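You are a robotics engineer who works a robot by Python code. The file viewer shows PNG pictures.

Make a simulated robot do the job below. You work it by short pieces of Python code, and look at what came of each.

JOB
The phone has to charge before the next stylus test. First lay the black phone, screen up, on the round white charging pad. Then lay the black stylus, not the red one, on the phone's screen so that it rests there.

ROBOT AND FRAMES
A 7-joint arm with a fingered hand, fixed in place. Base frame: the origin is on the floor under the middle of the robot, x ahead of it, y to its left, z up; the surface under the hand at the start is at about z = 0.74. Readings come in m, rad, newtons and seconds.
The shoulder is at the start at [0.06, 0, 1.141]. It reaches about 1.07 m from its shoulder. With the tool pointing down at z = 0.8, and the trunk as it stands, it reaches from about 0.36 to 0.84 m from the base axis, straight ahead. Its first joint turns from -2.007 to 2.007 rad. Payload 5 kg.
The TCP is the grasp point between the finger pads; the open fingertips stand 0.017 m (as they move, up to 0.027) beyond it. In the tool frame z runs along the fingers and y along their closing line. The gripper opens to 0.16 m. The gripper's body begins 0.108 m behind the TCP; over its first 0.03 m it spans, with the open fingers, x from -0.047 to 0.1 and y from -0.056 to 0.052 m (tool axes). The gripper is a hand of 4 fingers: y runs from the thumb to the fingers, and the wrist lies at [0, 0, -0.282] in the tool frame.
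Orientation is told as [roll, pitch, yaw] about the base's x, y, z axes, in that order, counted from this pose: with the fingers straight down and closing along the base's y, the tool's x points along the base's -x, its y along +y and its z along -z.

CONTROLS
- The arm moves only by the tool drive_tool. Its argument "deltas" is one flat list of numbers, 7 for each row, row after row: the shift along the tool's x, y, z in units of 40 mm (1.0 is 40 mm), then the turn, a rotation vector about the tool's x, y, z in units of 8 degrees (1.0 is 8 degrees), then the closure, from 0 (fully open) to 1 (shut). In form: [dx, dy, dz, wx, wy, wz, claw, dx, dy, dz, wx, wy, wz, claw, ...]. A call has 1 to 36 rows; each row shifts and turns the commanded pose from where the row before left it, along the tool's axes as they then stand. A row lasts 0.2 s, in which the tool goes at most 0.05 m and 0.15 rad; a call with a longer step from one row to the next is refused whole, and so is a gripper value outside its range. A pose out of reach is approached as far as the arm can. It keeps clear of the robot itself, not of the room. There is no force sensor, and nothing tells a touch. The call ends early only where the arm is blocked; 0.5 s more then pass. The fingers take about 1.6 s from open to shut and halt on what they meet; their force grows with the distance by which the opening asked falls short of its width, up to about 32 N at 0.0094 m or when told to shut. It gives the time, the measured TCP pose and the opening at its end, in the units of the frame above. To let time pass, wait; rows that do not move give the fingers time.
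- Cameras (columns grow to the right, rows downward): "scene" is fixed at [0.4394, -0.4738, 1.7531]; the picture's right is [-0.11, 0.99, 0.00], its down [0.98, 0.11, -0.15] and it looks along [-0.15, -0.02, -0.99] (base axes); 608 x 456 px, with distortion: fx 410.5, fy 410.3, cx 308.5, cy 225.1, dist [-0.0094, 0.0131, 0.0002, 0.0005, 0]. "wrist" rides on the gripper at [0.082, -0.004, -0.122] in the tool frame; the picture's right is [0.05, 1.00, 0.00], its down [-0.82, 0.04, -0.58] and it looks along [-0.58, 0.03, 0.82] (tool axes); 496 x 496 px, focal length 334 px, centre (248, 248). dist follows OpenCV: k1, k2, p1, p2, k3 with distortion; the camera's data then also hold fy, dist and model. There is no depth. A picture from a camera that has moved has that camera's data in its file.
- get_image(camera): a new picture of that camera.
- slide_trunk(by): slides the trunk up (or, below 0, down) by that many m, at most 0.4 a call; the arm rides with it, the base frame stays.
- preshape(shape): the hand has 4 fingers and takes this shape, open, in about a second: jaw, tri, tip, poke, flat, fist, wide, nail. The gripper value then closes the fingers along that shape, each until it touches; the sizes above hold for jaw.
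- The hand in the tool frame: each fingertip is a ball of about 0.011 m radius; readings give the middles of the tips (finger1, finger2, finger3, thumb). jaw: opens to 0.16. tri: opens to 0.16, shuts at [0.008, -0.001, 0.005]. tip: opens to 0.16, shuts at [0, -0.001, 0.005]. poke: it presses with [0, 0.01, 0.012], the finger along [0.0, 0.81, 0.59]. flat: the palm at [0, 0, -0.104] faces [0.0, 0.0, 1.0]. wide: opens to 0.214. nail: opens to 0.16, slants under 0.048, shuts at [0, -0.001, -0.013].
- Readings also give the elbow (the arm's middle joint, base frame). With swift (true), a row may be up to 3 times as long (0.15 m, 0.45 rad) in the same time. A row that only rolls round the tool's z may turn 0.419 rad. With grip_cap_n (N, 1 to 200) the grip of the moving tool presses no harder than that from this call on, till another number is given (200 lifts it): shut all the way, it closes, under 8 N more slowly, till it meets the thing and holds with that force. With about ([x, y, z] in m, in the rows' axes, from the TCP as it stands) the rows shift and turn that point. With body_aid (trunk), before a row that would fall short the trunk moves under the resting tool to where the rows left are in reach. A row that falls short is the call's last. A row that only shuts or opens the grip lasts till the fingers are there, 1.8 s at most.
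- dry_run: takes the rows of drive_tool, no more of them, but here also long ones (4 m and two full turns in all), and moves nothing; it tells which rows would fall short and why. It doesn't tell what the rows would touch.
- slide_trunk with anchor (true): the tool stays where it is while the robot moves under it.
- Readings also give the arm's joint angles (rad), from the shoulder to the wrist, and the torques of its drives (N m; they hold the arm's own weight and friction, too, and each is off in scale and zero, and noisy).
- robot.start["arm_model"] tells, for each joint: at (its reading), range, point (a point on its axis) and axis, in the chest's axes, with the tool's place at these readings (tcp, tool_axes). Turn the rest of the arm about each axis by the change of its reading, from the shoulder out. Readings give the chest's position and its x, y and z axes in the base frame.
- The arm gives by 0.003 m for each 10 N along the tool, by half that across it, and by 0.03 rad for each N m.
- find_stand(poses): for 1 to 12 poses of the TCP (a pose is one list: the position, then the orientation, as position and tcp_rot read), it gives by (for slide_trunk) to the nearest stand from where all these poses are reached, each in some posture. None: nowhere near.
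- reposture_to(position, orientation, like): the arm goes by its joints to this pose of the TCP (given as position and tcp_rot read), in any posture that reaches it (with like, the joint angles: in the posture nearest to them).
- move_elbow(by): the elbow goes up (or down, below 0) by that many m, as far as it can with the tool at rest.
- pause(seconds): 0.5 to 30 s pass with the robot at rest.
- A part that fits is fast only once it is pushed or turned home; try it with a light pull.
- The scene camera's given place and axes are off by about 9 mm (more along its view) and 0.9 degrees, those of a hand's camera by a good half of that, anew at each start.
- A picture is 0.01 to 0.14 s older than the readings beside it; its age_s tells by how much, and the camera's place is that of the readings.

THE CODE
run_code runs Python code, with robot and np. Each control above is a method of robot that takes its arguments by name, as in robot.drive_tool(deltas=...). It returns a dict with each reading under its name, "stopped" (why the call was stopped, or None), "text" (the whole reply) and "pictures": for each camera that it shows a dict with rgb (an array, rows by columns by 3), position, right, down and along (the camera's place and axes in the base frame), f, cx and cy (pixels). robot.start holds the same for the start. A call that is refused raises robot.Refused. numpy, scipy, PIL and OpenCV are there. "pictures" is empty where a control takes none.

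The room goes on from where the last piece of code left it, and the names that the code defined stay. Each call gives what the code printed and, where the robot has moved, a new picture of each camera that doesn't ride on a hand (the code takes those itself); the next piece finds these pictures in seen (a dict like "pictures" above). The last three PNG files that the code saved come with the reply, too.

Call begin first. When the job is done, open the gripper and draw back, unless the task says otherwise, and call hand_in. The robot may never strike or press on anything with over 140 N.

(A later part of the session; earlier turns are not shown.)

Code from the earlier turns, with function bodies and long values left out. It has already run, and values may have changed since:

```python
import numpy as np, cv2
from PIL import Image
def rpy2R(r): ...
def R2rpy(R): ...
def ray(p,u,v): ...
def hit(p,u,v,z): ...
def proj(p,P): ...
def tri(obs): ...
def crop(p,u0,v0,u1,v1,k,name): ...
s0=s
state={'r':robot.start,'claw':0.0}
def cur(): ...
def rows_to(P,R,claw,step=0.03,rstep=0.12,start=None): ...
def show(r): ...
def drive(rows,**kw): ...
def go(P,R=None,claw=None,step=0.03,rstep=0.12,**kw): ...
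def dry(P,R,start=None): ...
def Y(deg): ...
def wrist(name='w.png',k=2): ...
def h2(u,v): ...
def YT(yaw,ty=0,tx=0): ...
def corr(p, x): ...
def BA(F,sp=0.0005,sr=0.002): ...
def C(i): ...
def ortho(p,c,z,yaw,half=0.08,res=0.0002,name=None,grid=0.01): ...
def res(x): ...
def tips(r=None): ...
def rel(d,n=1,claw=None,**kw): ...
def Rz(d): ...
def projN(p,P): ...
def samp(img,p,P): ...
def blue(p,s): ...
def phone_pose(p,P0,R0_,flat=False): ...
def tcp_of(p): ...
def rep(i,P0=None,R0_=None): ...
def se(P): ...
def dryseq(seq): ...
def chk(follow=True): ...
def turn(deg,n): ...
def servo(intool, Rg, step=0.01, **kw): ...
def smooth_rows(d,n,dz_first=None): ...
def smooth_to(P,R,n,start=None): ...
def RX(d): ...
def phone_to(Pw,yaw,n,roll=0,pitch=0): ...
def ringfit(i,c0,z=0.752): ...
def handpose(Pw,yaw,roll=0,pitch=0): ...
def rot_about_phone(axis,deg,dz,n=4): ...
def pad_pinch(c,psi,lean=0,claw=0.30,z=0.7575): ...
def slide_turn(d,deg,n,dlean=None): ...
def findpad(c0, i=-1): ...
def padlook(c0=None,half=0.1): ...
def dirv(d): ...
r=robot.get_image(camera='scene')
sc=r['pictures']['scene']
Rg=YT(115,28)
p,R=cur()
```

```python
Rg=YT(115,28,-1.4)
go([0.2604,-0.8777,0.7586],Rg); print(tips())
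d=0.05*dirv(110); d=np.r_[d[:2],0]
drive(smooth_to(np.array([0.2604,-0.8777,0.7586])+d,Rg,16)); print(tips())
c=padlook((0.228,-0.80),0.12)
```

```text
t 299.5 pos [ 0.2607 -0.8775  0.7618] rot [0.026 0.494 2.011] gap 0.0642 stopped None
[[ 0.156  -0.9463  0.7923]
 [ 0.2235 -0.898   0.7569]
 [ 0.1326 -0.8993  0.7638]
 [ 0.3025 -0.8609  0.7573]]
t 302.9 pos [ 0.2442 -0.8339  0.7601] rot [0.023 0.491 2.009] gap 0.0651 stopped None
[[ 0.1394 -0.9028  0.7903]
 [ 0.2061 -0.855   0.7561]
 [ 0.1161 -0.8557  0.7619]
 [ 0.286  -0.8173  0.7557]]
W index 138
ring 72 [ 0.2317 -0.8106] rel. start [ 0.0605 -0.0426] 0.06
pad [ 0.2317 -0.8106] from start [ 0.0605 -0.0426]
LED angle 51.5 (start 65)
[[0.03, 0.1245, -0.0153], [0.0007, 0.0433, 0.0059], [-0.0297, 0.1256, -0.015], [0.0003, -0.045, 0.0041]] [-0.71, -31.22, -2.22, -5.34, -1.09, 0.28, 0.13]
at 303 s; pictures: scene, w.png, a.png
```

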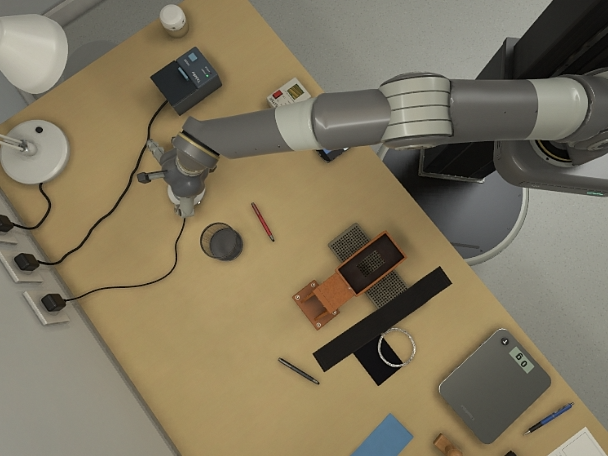

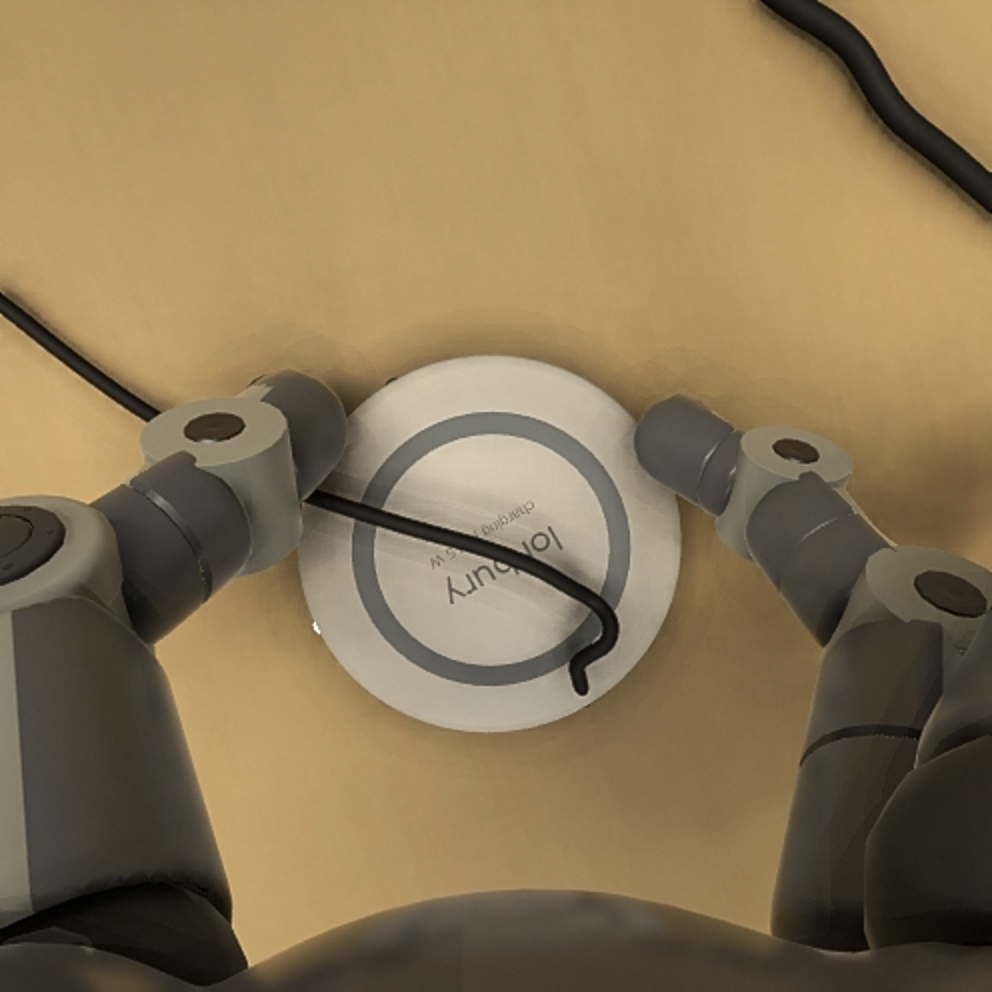

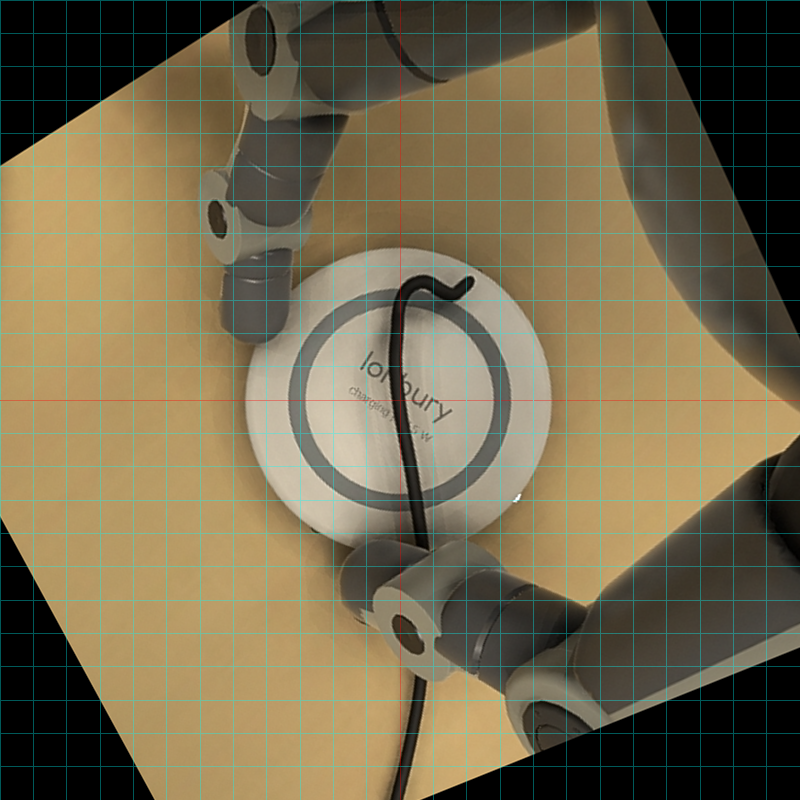

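```python
drive(smooth_rows(np.array([0.005,-0.013,0.003]),4)); drive(smooth_rows(np.array([0,0,0.04]),6))
TH=np.array([0.0001,-0.0448,0.0047])
def th_pose(c,ang,r,z,yaw,ty,tx=-15):
    R=YT(yaw,ty,tx); b=np.array([c[0]+r*np.cos(np.radians(ang)),c[1]+r*np.sin(np.radians(ang)),z]); return b-R@TH,R
c=padlook((0.2317,-0.8106),0.12)
def sched(ang): return np.interp(-ang,[-25,20,60,100,140,175],[100,112,128,136,144,152]),np.interp(-ang,[-25,20,60,100,140,175],[13,19,23,23,18,12])
seq=[th_pose(c,22,0.063,0.795,*sched(22))]+[th_pose(c,a,0.063,0.7545,*sched(a)) for a in range(22,-180,-25)]
print(dryseq(seq))
for P,R in seq: print(P,(P+R@np.array([-0.03,0.125,-0.015])),(P+R@np.array([0,0.042,0.006])))
```

```text
t 304.2 pos [ 0.2473 -0.8437  0.7603] rot [0.022 0.484 2.003] gap 0.0616 stopped None
t 305.7 pos [ 0.2476 -0.8443  0.7976] rot [0.027 0.481 2.003] gap 0.0633 stopped None
W index 139
ring 96 [ 0.232  -0.8099] rel. start [ 0.0608 -0.0419] 0.06
pad [ 0.232  -0.8099] from start [ 0.0608 -0.0419]
LED angle 51.5 (start 65)
[[0.03, 0.1245, -0.0153], [0.0006, 0.0423, 0.0064], [-0.0297, 0.1256, -0.015], [0.0009, -0.0452, 0.0038]] [-2.21, -40.02, -2.66, -11.77, -0.28, -1.02, 0.28]
11 every row is in reach
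fingertips at the last pose, as now bent (base frame): [[0.109, -0.96, 0.823], [0.126, -0.884, 0.776], [0.057, -0.932, 0.811], [0.169, -0.811, 0.756]]
None
[ 0.2484 -0.7905  0.8107] [ 0.1261 -0.773   0.8493] [ 0.2068 -0.7972  0.8156]
[ 0.2484 -0.7905  0.7702] [ 0.1261 -0.773   0.8088] [ 0.2068 -0.7972  0.7751]
[ 0.2534 -0.8213  0.7699] [ 0.1293 -0.8161  0.8061] [ 0.2128 -0.8326  0.7748]
[ 0.2472 -0.8524  0.7696] [ 0.1227 -0.8623  0.8036] [ 0.2084 -0.8688  0.7744]
[ 0.232  -0.8794  0.7694] [ 0.1103 -0.9096  0.8013] [ 0.1965 -0.9021  0.7741]
[ 0.2094 -0.8947  0.7693] [ 0.0916 -0.9379  0.8007] [ 0.1766 -0.9212  0.774 ]
[ 0.1844 -0.8976  0.7694] [ 0.0709 -0.9511  0.8011] [ 0.154  -0.9268  0.774 ]
[ 0.1628 -0.8891  0.7697] [ 0.0558 -0.9534  0.8038] [ 0.1353 -0.9211  0.7745]
[ 0.1492 -0.8714  0.77  ] [ 0.0506 -0.9467  0.8069] [ 0.1251 -0.9059  0.7749]
[ 0.1463 -0.8477  0.7703] [ 0.0569 -0.9325  0.8098] [ 0.1256 -0.8843  0.7752]
at 306 s; pictures: scene, w.png, a.png
```

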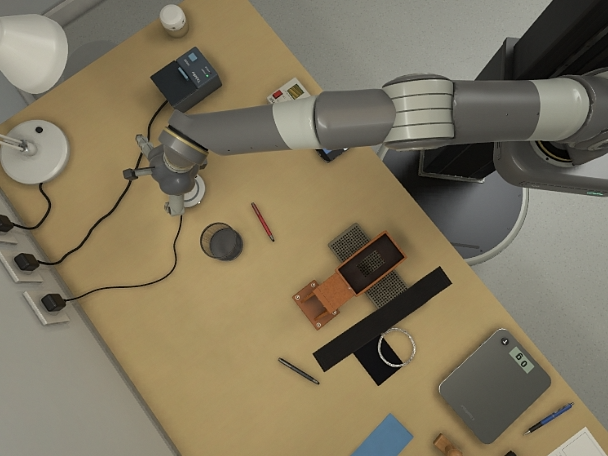

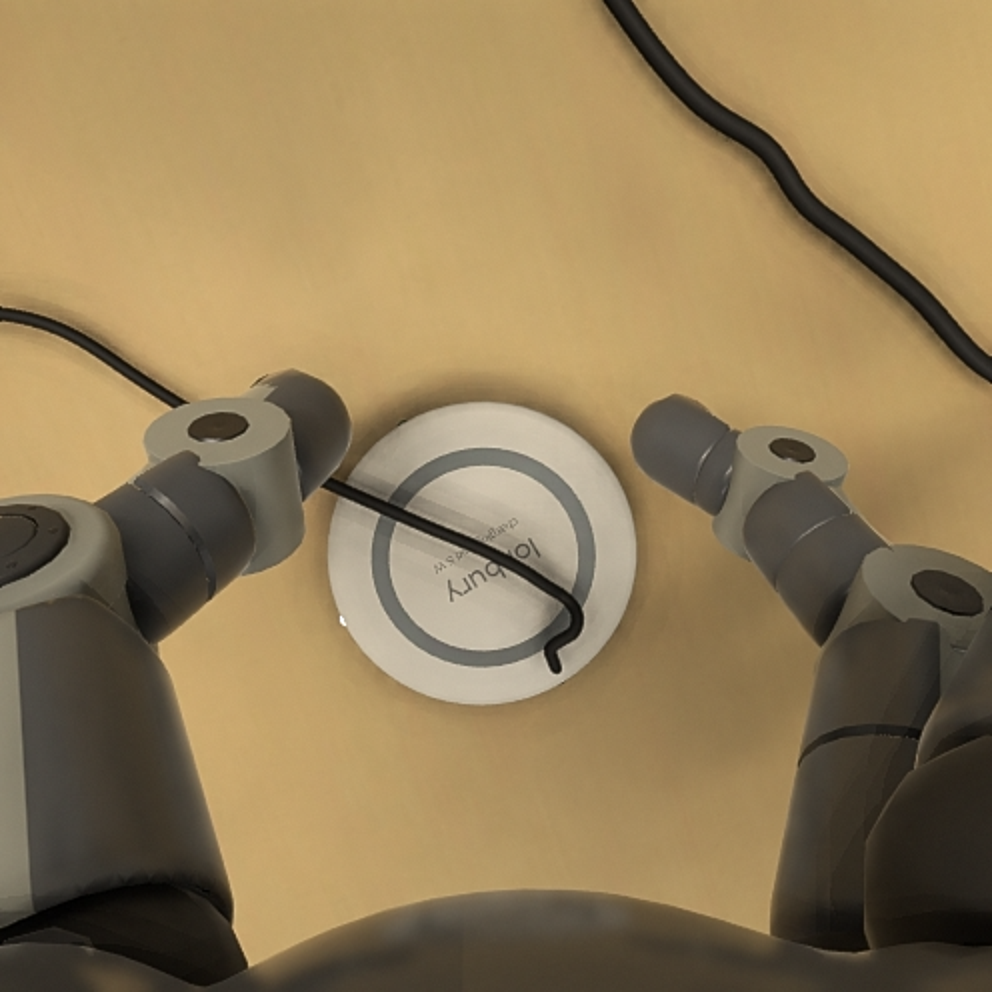

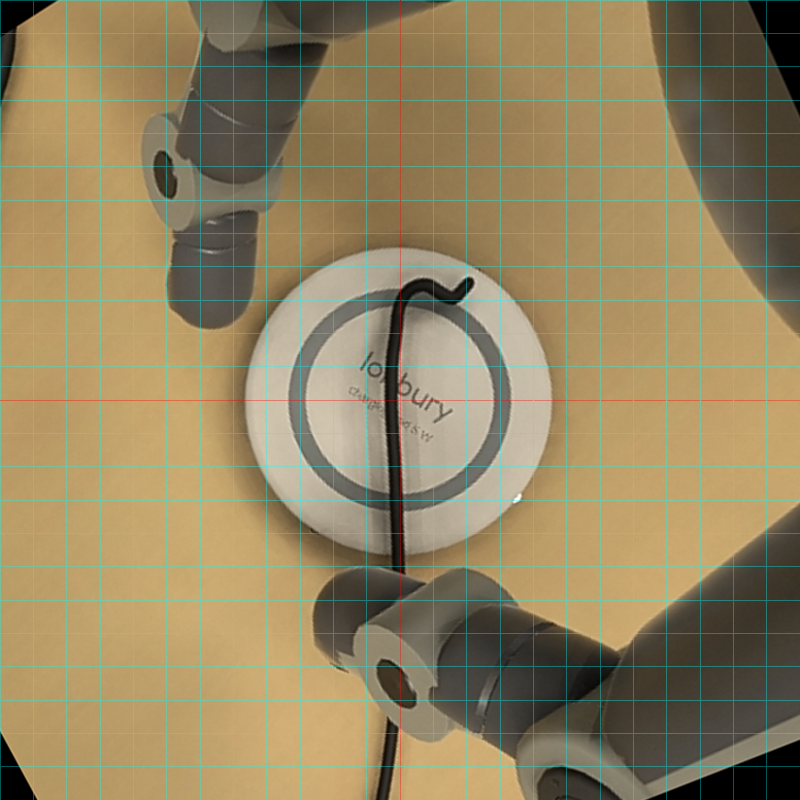

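```python
c=np.array([0.232,-0.8099])
P,R=th_pose(c,16,0.063,0.785,100,13,-19)
drive(smooth_to(P,R,12)); print(tips())
wrist(); ortho(C(-1),c,0.7525,0,half=0.12,res=0.0003,name='a.png')
r=robot.get_image(camera='scene'); sc=r['pictures']['scene']
Image.fromarray(sc['rgb'][130:290,120:280]).resize((800,800),Image.BICUBIC).save('s.png')
```

```text
t 308.4 pos [ 0.2507 -0.7945  0.804 ] rot [0.334 0.224 1.746] gap 0.0633 stopped None
[[ 0.1428 -0.8308  0.8646]
 [ 0.2091 -0.8007  0.8118]
 [ 0.1315 -0.7737  0.8514]
 [ 0.2924 -0.7922  0.7863]]
W index 140
at 308 s; pictures: scene, w.png, a.png, s.png
```

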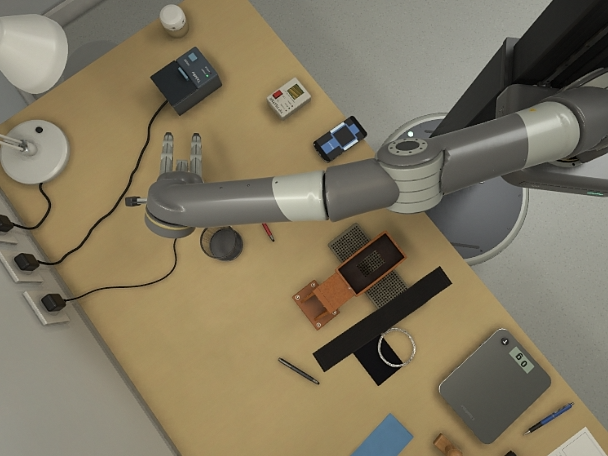

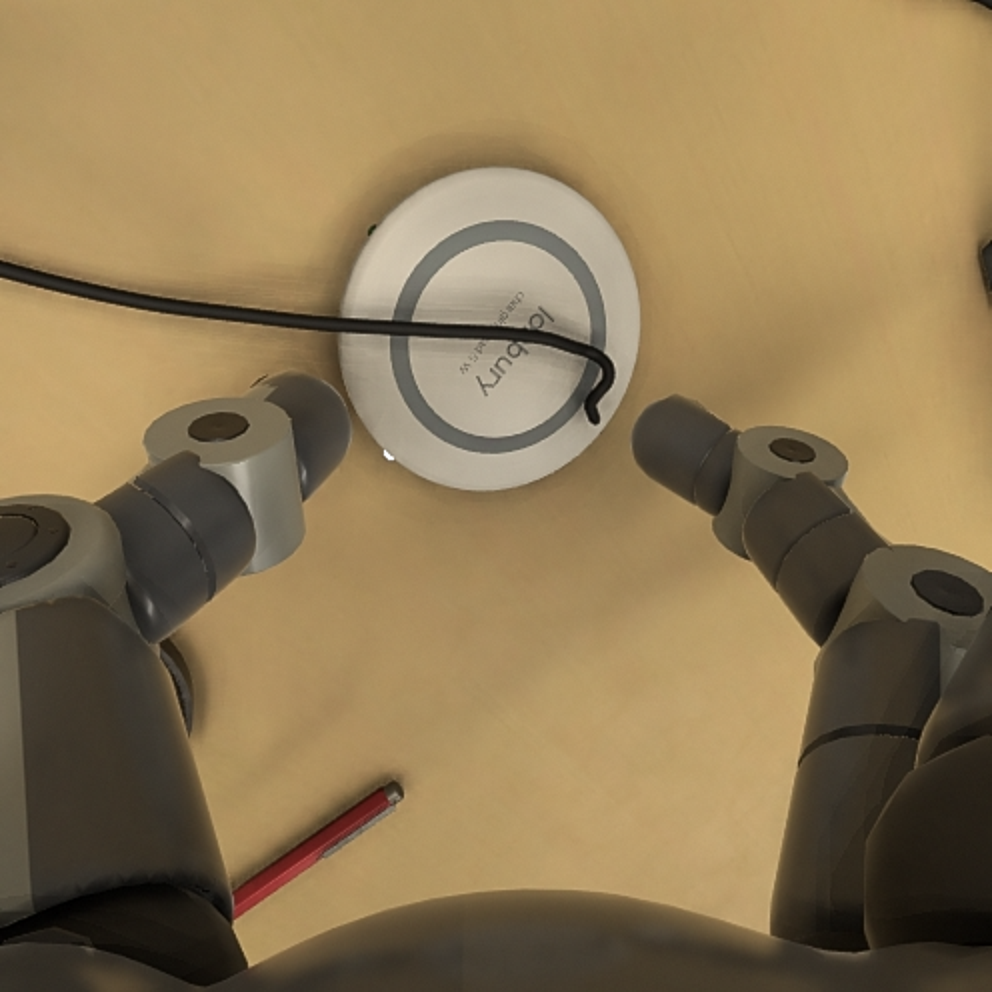

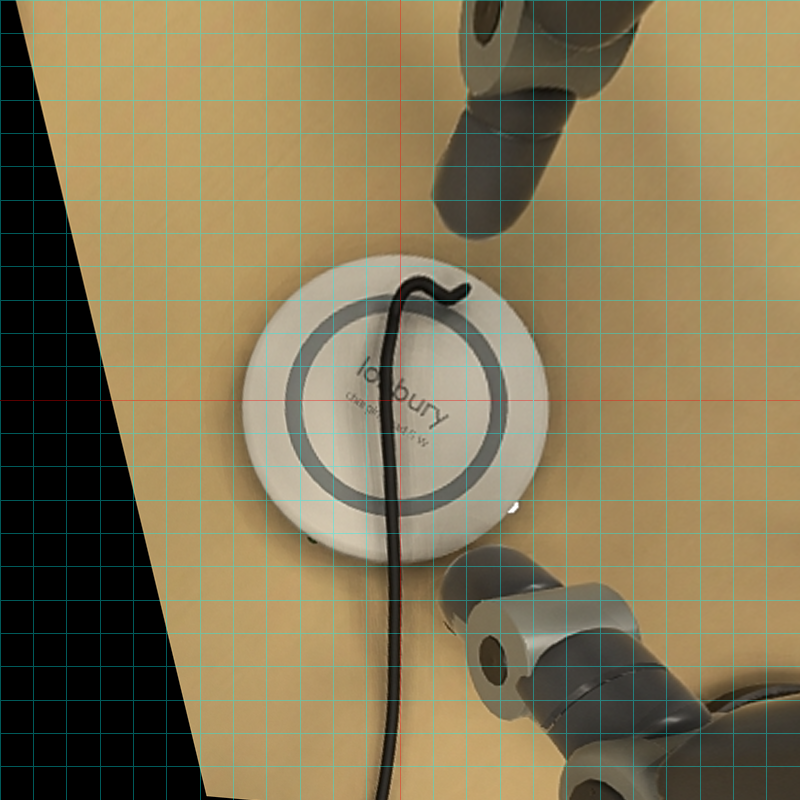

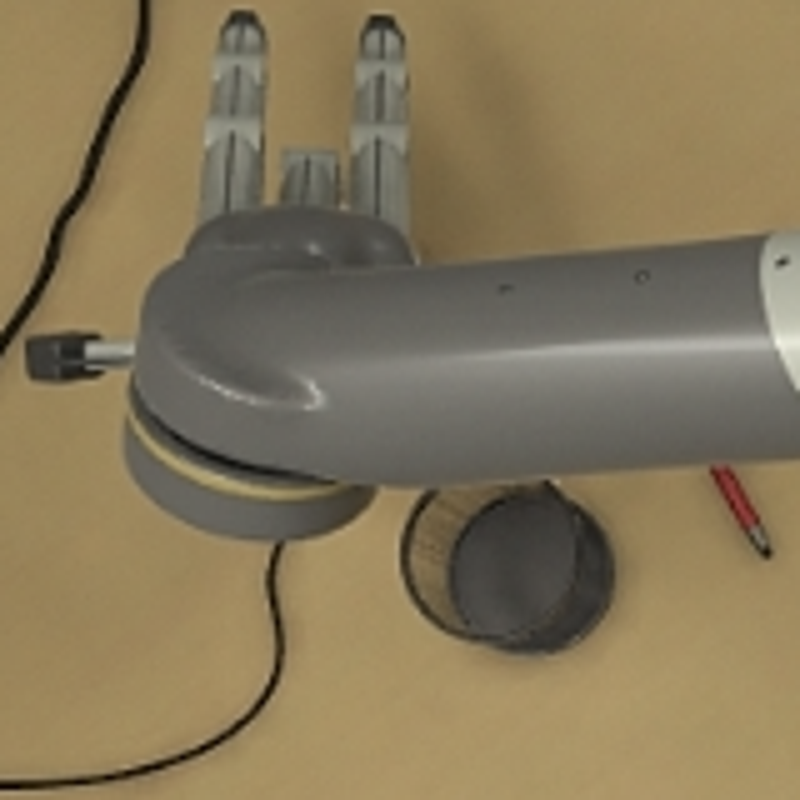

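```python
def sched(ang): return (np.interp(-ang,[-25,20,60,100,140,175],[98,112,128,136,144,152]),np.interp(-ang,[-25,20,60,100,140,175],[12,19,23,23,18,12]),np.interp(-ang,[0,60],[-19,-15]))
def sweep(c,a0,a1,r0,r1,z,n):
    rows=[]; st=cur()
    for a,r in zip(np.linspace(a0,a1,n+1)[1:],np.linspace(r0,r1,n+1)[1:]):
        P,R=th_pose(c,a,r,z,*sched(a)); rows+=smooth_to(P,R,1,start=st); st=(P,R)
    drive(rows); print('thumb',tips()[3],state['r']['fingertips'][3],state['r']['joint torques'])
c=np.array([0.2335,-0.8108])
P,R=th_pose(c,16,0.063,0.7565,*sched(16))
drive(smooth_to(P,R,8)); print(tips())
sweep(c,16,-55,0.063,0.063,0.7545,16)
cc=padlook(c,0.12)
```

```text
t 310.4 pos [ 0.2547 -0.797   0.7749] rot [0.326 0.235 1.762] gap 0.0632 stopped None
[[ 0.1469 -0.8347  0.8348]
 [ 0.2131 -0.8039  0.7823]
 [ 0.1347 -0.7779  0.8209]
 [ 0.2965 -0.7941  0.7575]]
t 314.0 pos [ 0.2318 -0.8819  0.7711] rot [0.264 0.395 2.191] gap 0.0639 stopped None
thumb [ 0.2704 -0.8626  0.7572] [0.0009, -0.0452, 0.0038] [-0.64, -39.53, -3.42, -10.05, -0.83, -1.23, 0.1]
W index 141
ring 33 [ 0.2319 -0.8097] rel. start [ 0.0607 -0.0417] 0.18
pad [ 0.2319 -0.8097] from start [ 0.0607 -0.0417]
[[0.03, 0.1245, -0.0153], [0.0006, 0.0423, 0.0064], [-0.0297, 0.1256, -0.015], [0.0009, -0.0452, 0.0038]] [-0.64, -39.53, -3.42, -10.05, -0.83, -1.23, 0.1]
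at 314 s; pictures: scene, w.png, a.png
```

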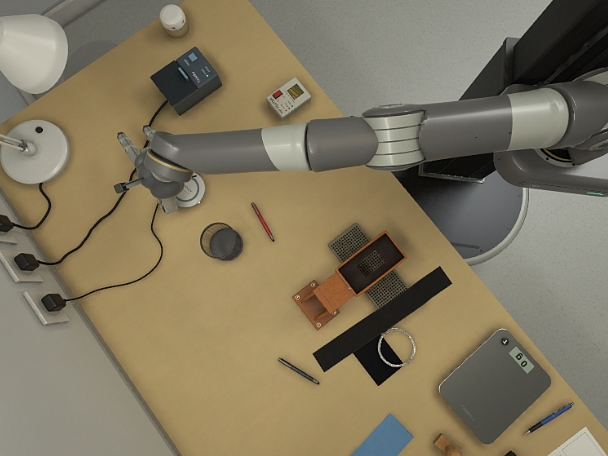

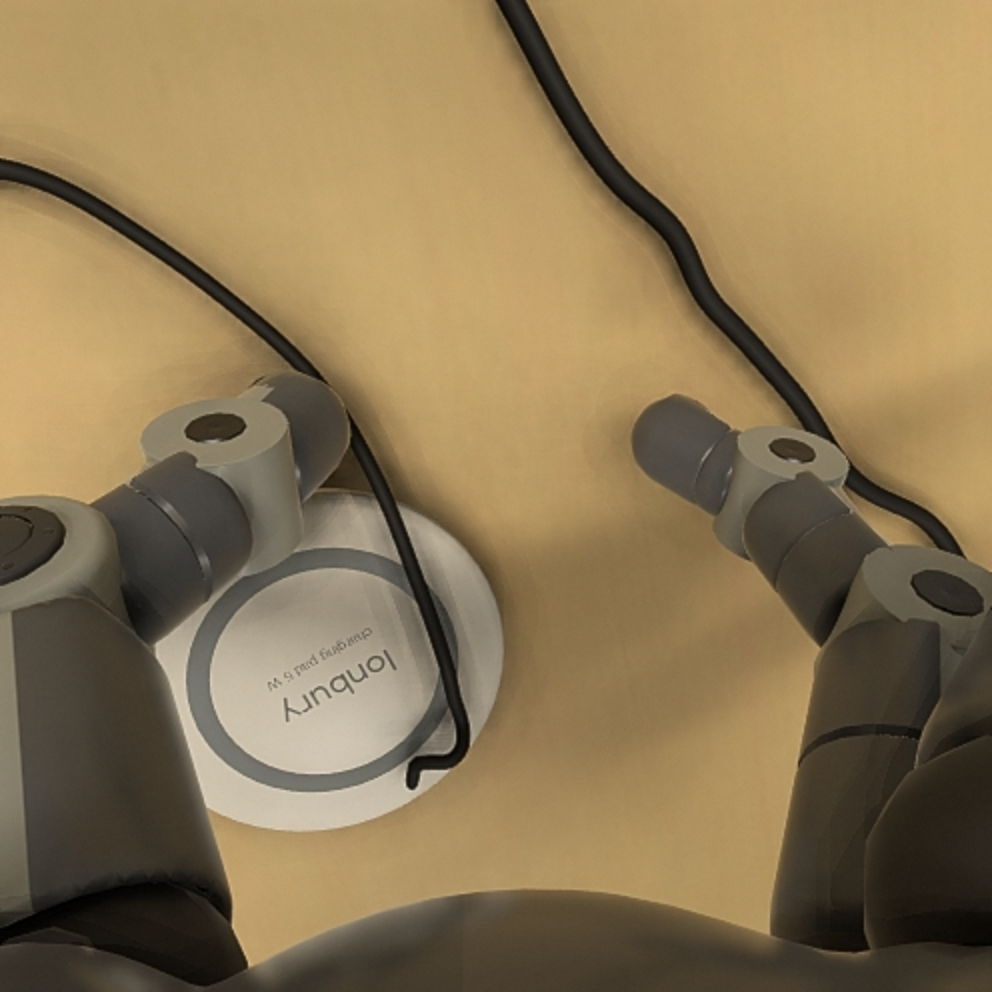

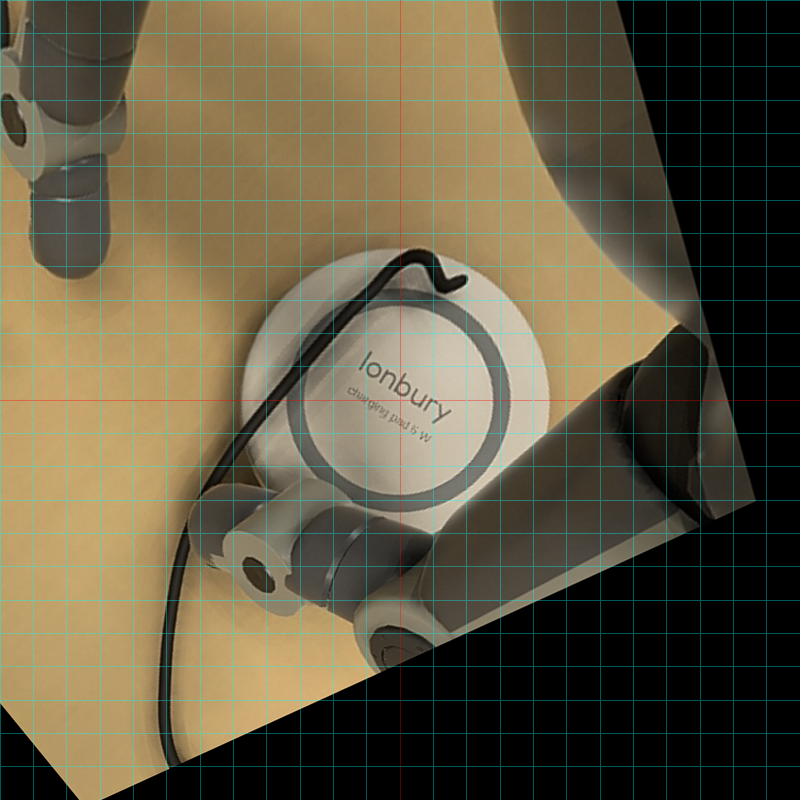

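```python
c=np.array([0.232,-0.8098])
sweep(c,-55,-65,0.064,0.067,0.7525,3)
sweep(c,-65,-115,0.067,0.072,0.7530,12)
cc=padlook(c,0.12)
```

```text
t 314.9 pos [ 0.226  -0.8908  0.7706] rot [0.253 0.404 2.256] gap 0.0634 stopped None
thumb [ 0.2628 -0.8692  0.7549] [-0.0001, -0.0451, 0.0059] [0.7, -35.36, -2.77, -7.61, -1.39, -1.25, 0.01]
t 318.1 pos [ 0.1835 -0.9031  0.7712] rot [0.266 0.402 2.375] gap 0.0634 stopped None
thumb [ 0.2175 -0.8776  0.755 ] [-0.0001, -0.0451, 0.0059] [2.07, -32.4, -1.96, -7.05, -2.05, -0.69, -0.23]
W index 142
pad [ 0.2215 -0.8323] from start [ 0.0503 -0.0643]
[[0.03, 0.1245, -0.0153], [0.0006, 0.0423, 0.0064], [-0.0297, 0.1256, -0.015], [-0.0001, -0.0451, 0.0059]] [2.07, -32.4, -1.96, -7.05, -2.05, -0.69, -0.23]
at 318 s; pictures: scene, w.png, a.png
```

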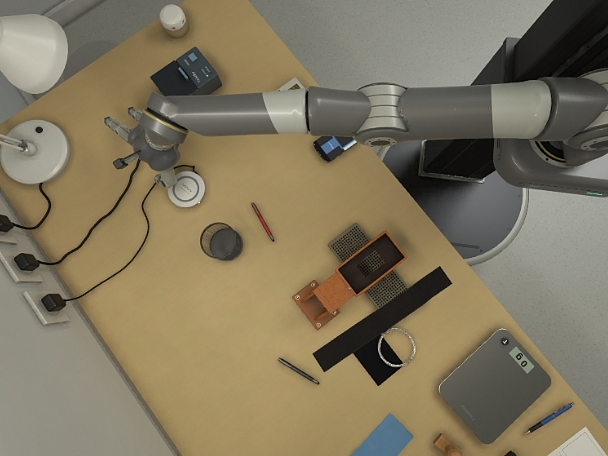

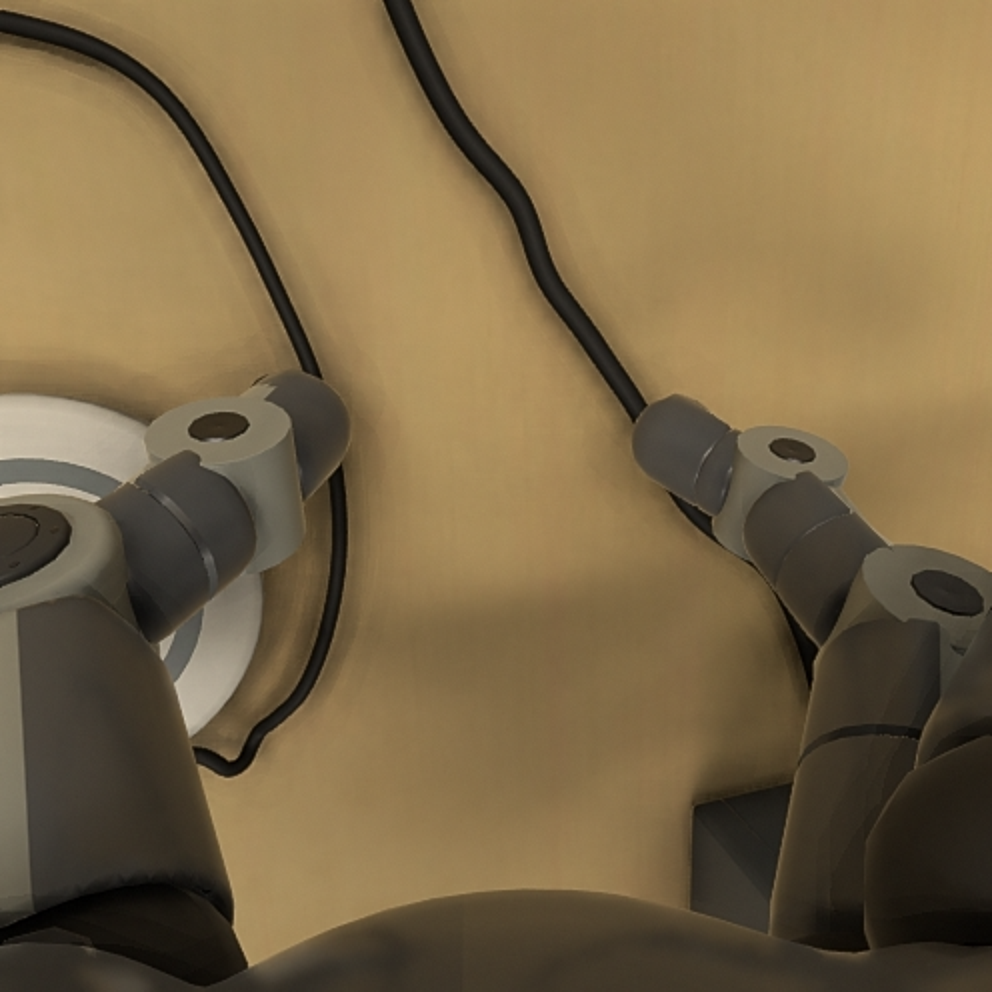

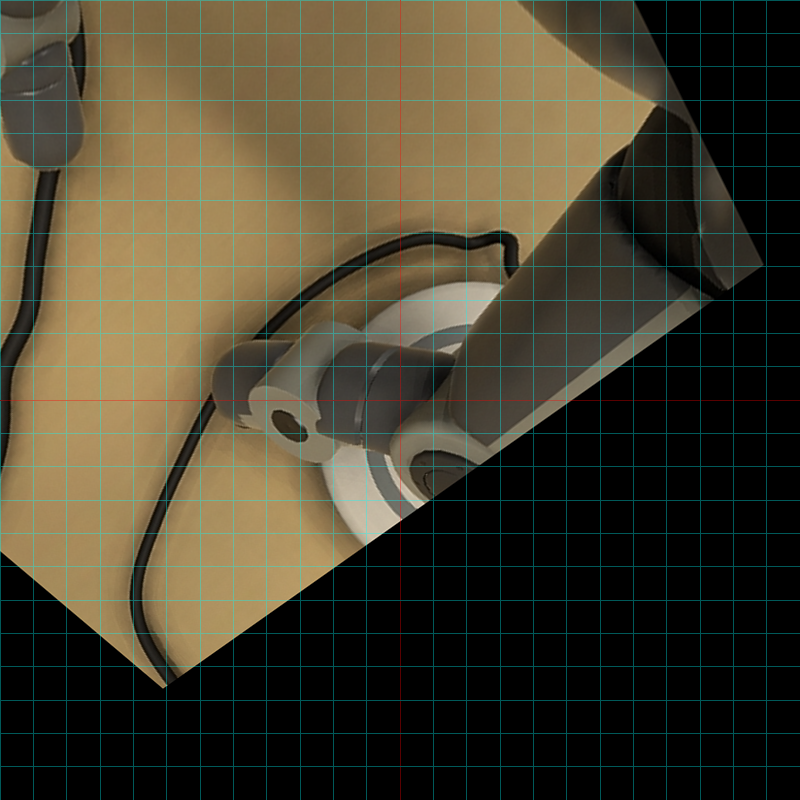

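```python
drive(smooth_rows(np.array([0.003,0.002,0.04]),8))
Rg=YT(115,22,-1.4)
drive(smooth_to([0.245,-0.83,0.83],Rg,12))
cc=padlook((0.232,-0.81),0.12)
r=robot.pause(seconds=3); state['r']=r
cc=padlook((0.232,-0.81),0.12)
```

```text
t 319.9 pos [ 0.1844 -0.9026  0.8037] rot [0.284 0.392 2.385] gap 0.0635 stopped None
t 322.4 pos [ 0.2438 -0.8307  0.8309] rot [0.022 0.384 2.009] gap 0.0635 stopped None
W index 143
ring 120 [ 0.2324 -0.8105] rel. start [ 0.0612 -0.0425] 0.05
pad [ 0.2324 -0.8105] from start [ 0.0612 -0.0425]
LED angle 51.4 (start 65)
[[0.03, 0.1245, -0.0153], [0.0006, 0.0423, 0.0064], [-0.0297, 0.1256, -0.015], [-0.0002, -0.044, 0.0037]] [-1.54, -40.6, 0.56, -12.27, -0.46, -1.0, 0.16]
W index 144
ring 120 [ 0.2325 -0.8105] rel. start [ 0.0613 -0.0425] 0.05
pad [ 0.2325 -0.8105] from start [ 0.0613 -0.0425]
LED angle 51.3 (start 65)
[[0.03, 0.1245, -0.0153], [0.0006, 0.0423, 0.0064], [-0.0297, 0.1256, -0.015], [-0.0002, -0.044, 0.0037]] [-1.59, -40.4, -0.14, -12.0, -0.43, -1.13, 0.24]
at 325 s; pictures: scene, w.png, a.png
```

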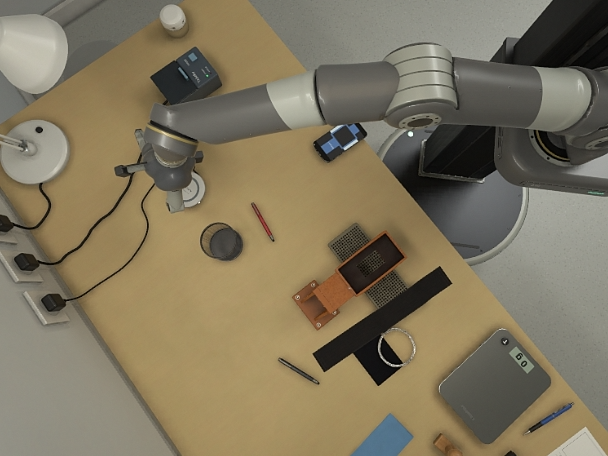

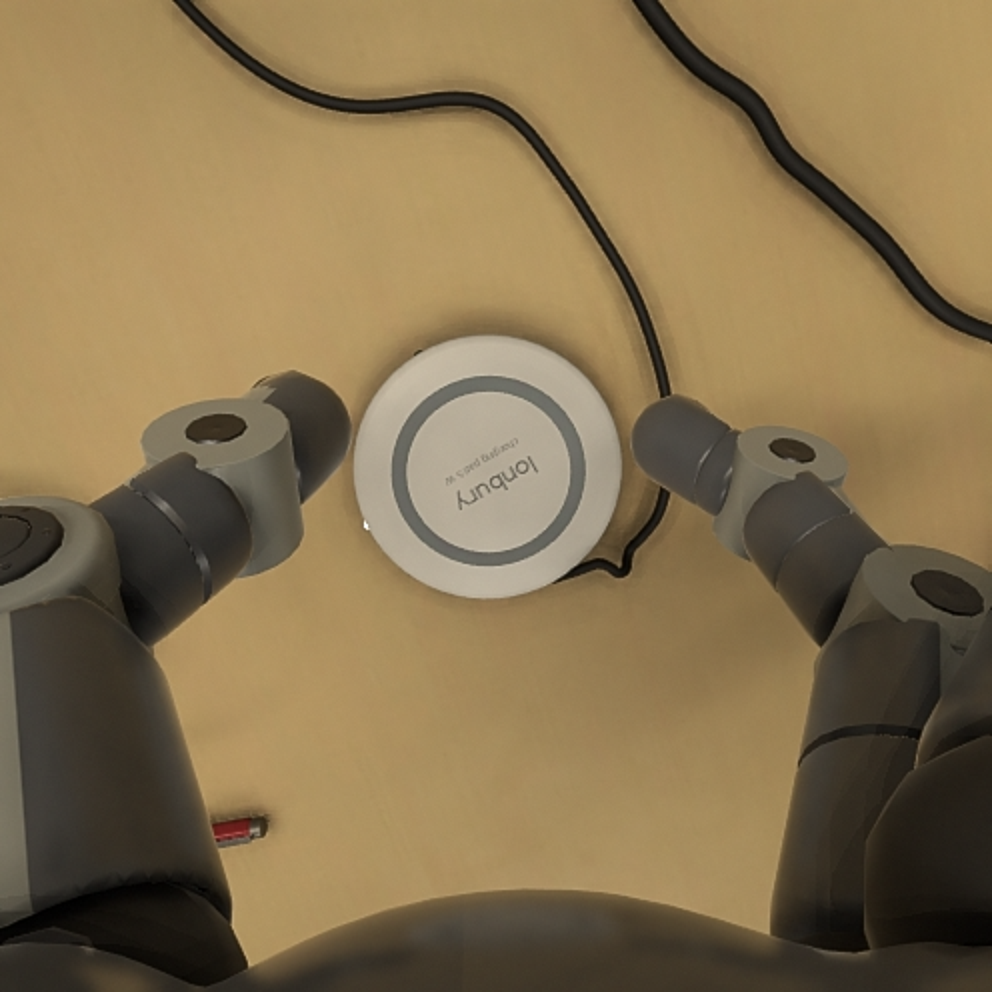

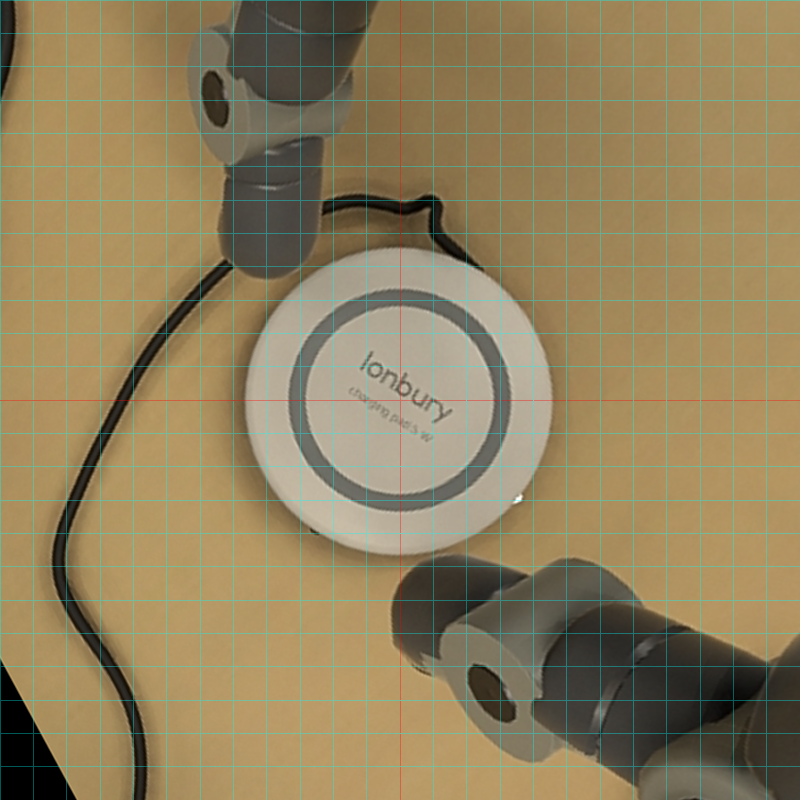

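```python
c=np.array([0.2325,-0.8105])
def cradle(c,yaw,depth,z,ty=24):
    return np.array([c[0]-depth*np.cos(np.radians(yaw)),c[1]-depth*np.sin(np.radians(yaw)),z]),YT(yaw,ty,-1.4)
print(dryseq([cradle(c,125,0.056,0.785),cradle(c,125,0.056,0.758),cradle((0.198,-0.772),139,0.046,0.758)]))
state['claw']=0.76
drive(smooth_to(*cradle(c,125,0.056,0.782),12)); print(tips())
cc=padlook(c,0.12)
```

```text
3 every row is in reach
fingertips at the last pose, as now bent (base frame): [[0.167, -0.908, 0.787], [0.207, -0.834, 0.753], [0.125, -0.872, 0.762], [0.264, -0.769, 0.753]]
None
t 328.2 pos [ 0.2646 -0.8562  0.7804] rot [0.025 0.422 2.184] gap 0.0392 stopped None
[[ 0.1756 -0.944   0.8077]
 [ 0.2415 -0.8748  0.7758]
 [ 0.1424 -0.9     0.7848]
 [ 0.2911 -0.8397  0.7767]]
W index 145
ring 107 [ 0.2325 -0.8103] rel. start [ 0.0613 -0.0423] 0.05
pad [ 0.2325 -0.8103] from start [ 0.0613 -0.0423]
LED angle 51.5 (start 65)
[[0.03, 0.1237, -0.0134], [-0.0001, 0.0295, 0.0057], [-0.0297, 0.1256, -0.015], [0.0001, -0.0312, 0.0033]] [-1.75, -42.55, 0.83, -12.34, -0.14, -1.12, 0.25]
at 328 s; pictures: scene, w.png, a.png
```

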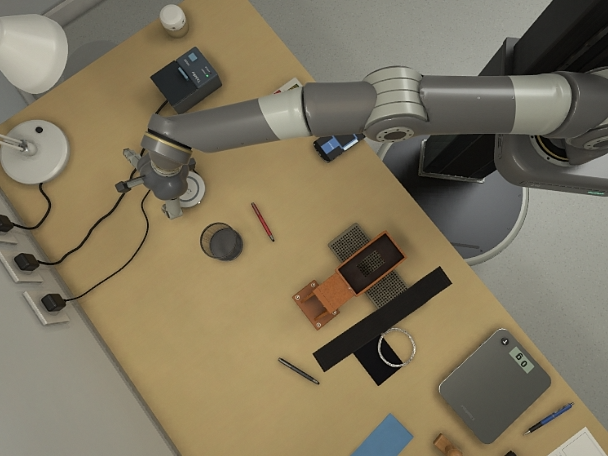

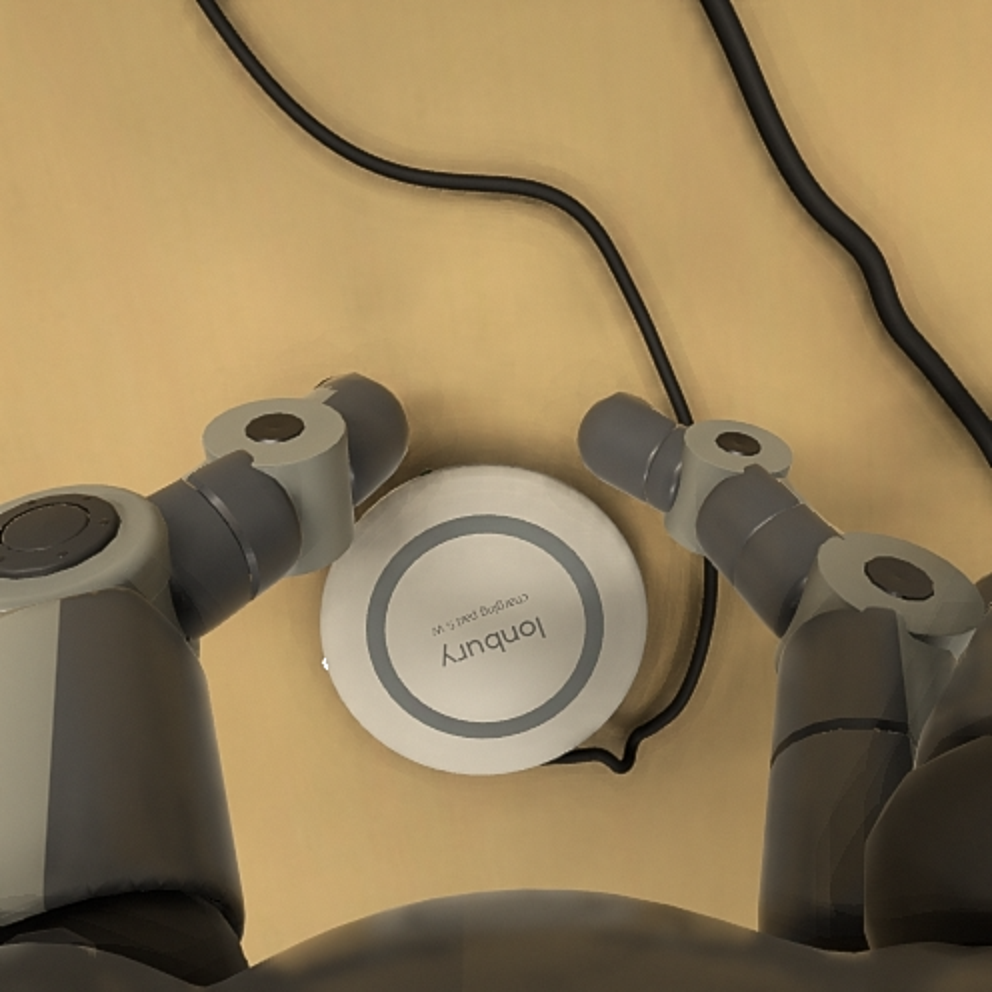

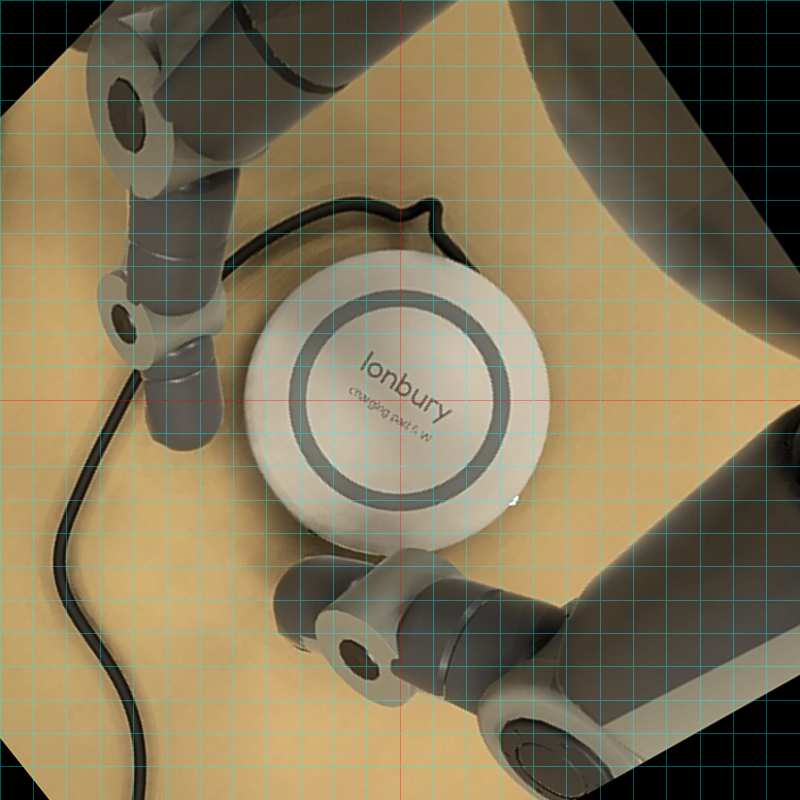

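```python
drive(smooth_to(*cradle(c,125,0.055,0.7585),8)); print(tips()[[1,3]])
drive(smooth_to(*cradle(c,125,0.047,0.7572),4)); print(tips()[[1,3]])
drive(smooth_to(*cradle((0.213,-0.789),133,0.045,0.7572),14)); print(tips()[[1,3]])
cc=padlook((0.213,-0.789),0.12)
```

```text
t 330.2 pos [ 0.2648 -0.8555  0.7604] rot [0.017 0.416 2.18 ] gap 0.0395 stopped None
[[ 0.2417 -0.8741  0.7556]
 [ 0.2917 -0.8381  0.7564]]
t 331.2 pos [ 0.2612 -0.8493  0.7605] rot [0.023 0.428 2.181] gap 0.0386 stopped None
[[ 0.2381 -0.8679  0.7559]
 [ 0.2882 -0.832   0.7563]]
t 334.2 pos [ 0.2427 -0.8225  0.7612] rot [0.03  0.418 2.321] gap 0.0364 stopped None
[[ 0.2226 -0.8445  0.7558]
 [ 0.267  -0.8017  0.7568]]
W index 146
ring 78 [ 0.2145 -0.7958] rel. start [ 0.0433 -0.0278] 0.08
pad [ 0.2145 -0.7958] from start [ 0.0433 -0.0278]
LED angle 61.1 (start 65)
[[0.03, 0.1237, -0.0134], [0.0, 0.0295, 0.0068], [-0.0297, 0.1256, -0.015], [-0.0006, -0.0321, 0.0036]] [0.21, -30.62, -0.19, -5.34, -1.39, 0.4, 0.02]
at 334 s; pictures: scene, w.png, a.png
```

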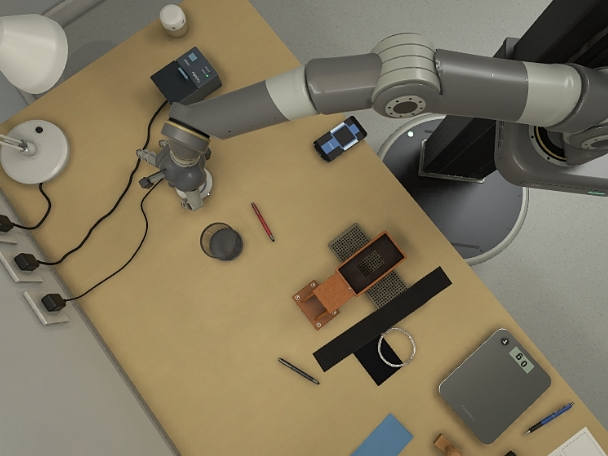

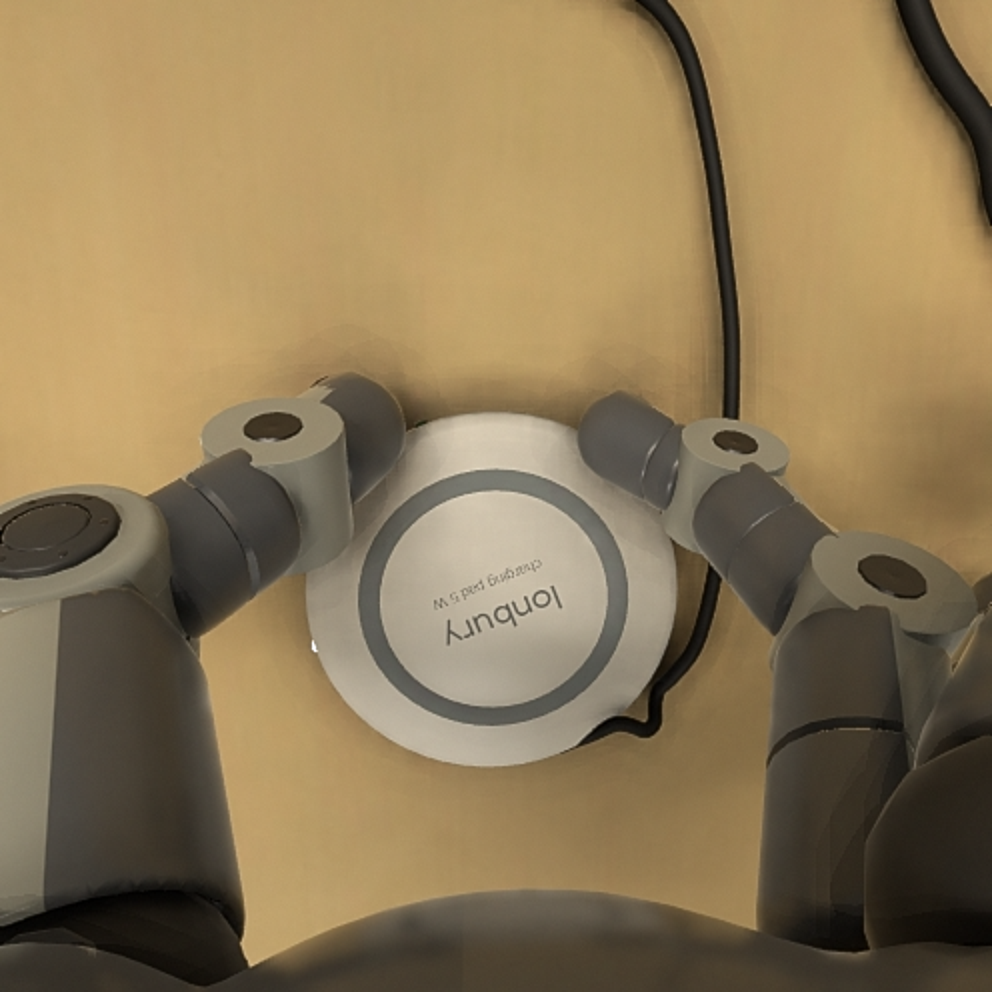

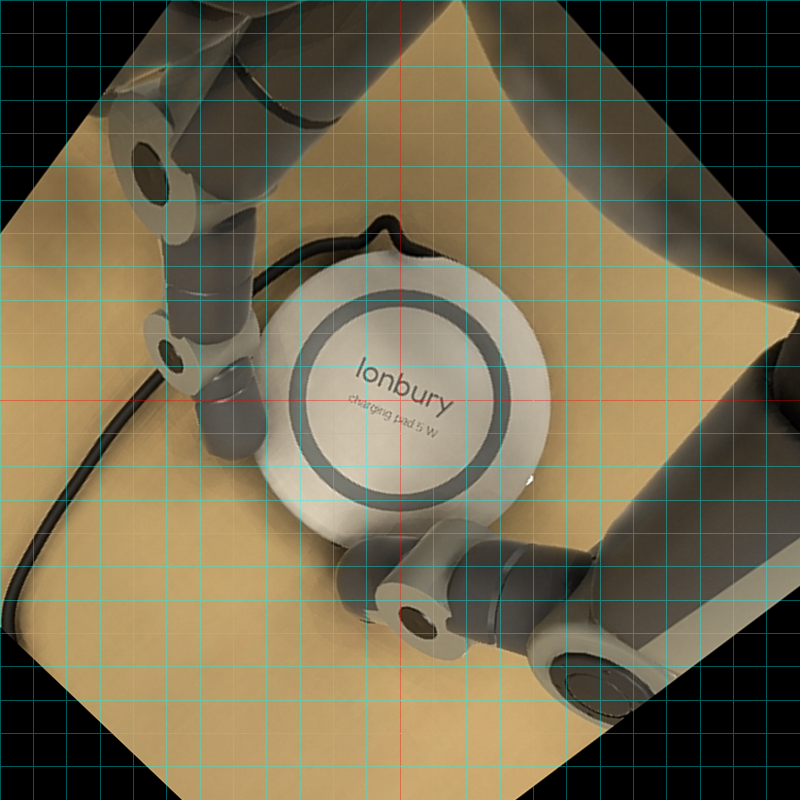

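```python
p,R=cur()
R=YT(133,24,0.5)
drive(smooth_to(p+[0,0,0.0005],R,3)); print(tips()[[1,3]],state['r']['joint torques'])
p,_=cur()
drive(smooth_to(p+[-0.011,0.018,0.0],YT(135,24,0.5),10)); print(tips()[[1,3]],state['r']['joint torques'])
cc=padlook((0.203,-0.778),0.12)
```

```text
t 335.2 pos [ 0.2408 -0.8223  0.7603] rot [0.    0.419 2.327] gap 0.04 stopped None
[[ 0.2223 -0.8438  0.7545]
 [ 0.2666 -0.8012  0.757 ]] [-0.29, -32.73, 0.12, -5.73, -1.04, 0.35, 0.21]
t 337.5 pos [ 0.2312 -0.8062  0.7597] rot [-0.007  0.422  2.356] gap 0.0394 stopped None
[[ 0.2116 -0.8293  0.7535]
 [ 0.2547 -0.7852  0.7563]] [-0.39, -31.62, 0.27, -4.43, -0.85, 0.72, 0.38]
W index 147
ring 78 [ 0.2005 -0.7783] rel. start [ 0.0293 -0.0103] 0.11
pad [ 0.2005 -0.7783] from start [ 0.0293 -0.0103]
LED angle 64.2 (start 65)
[[0.03, 0.1237, -0.0134], [-0.0003, 0.0302, 0.0065], [-0.0297, 0.1256, -0.015], [0.0002, -0.0314, 0.004]] [-0.39, -31.62, 0.27, -4.43, -0.85, 0.72, 0.38]
at 337 s; pictures: scene, w.png, a.png
```

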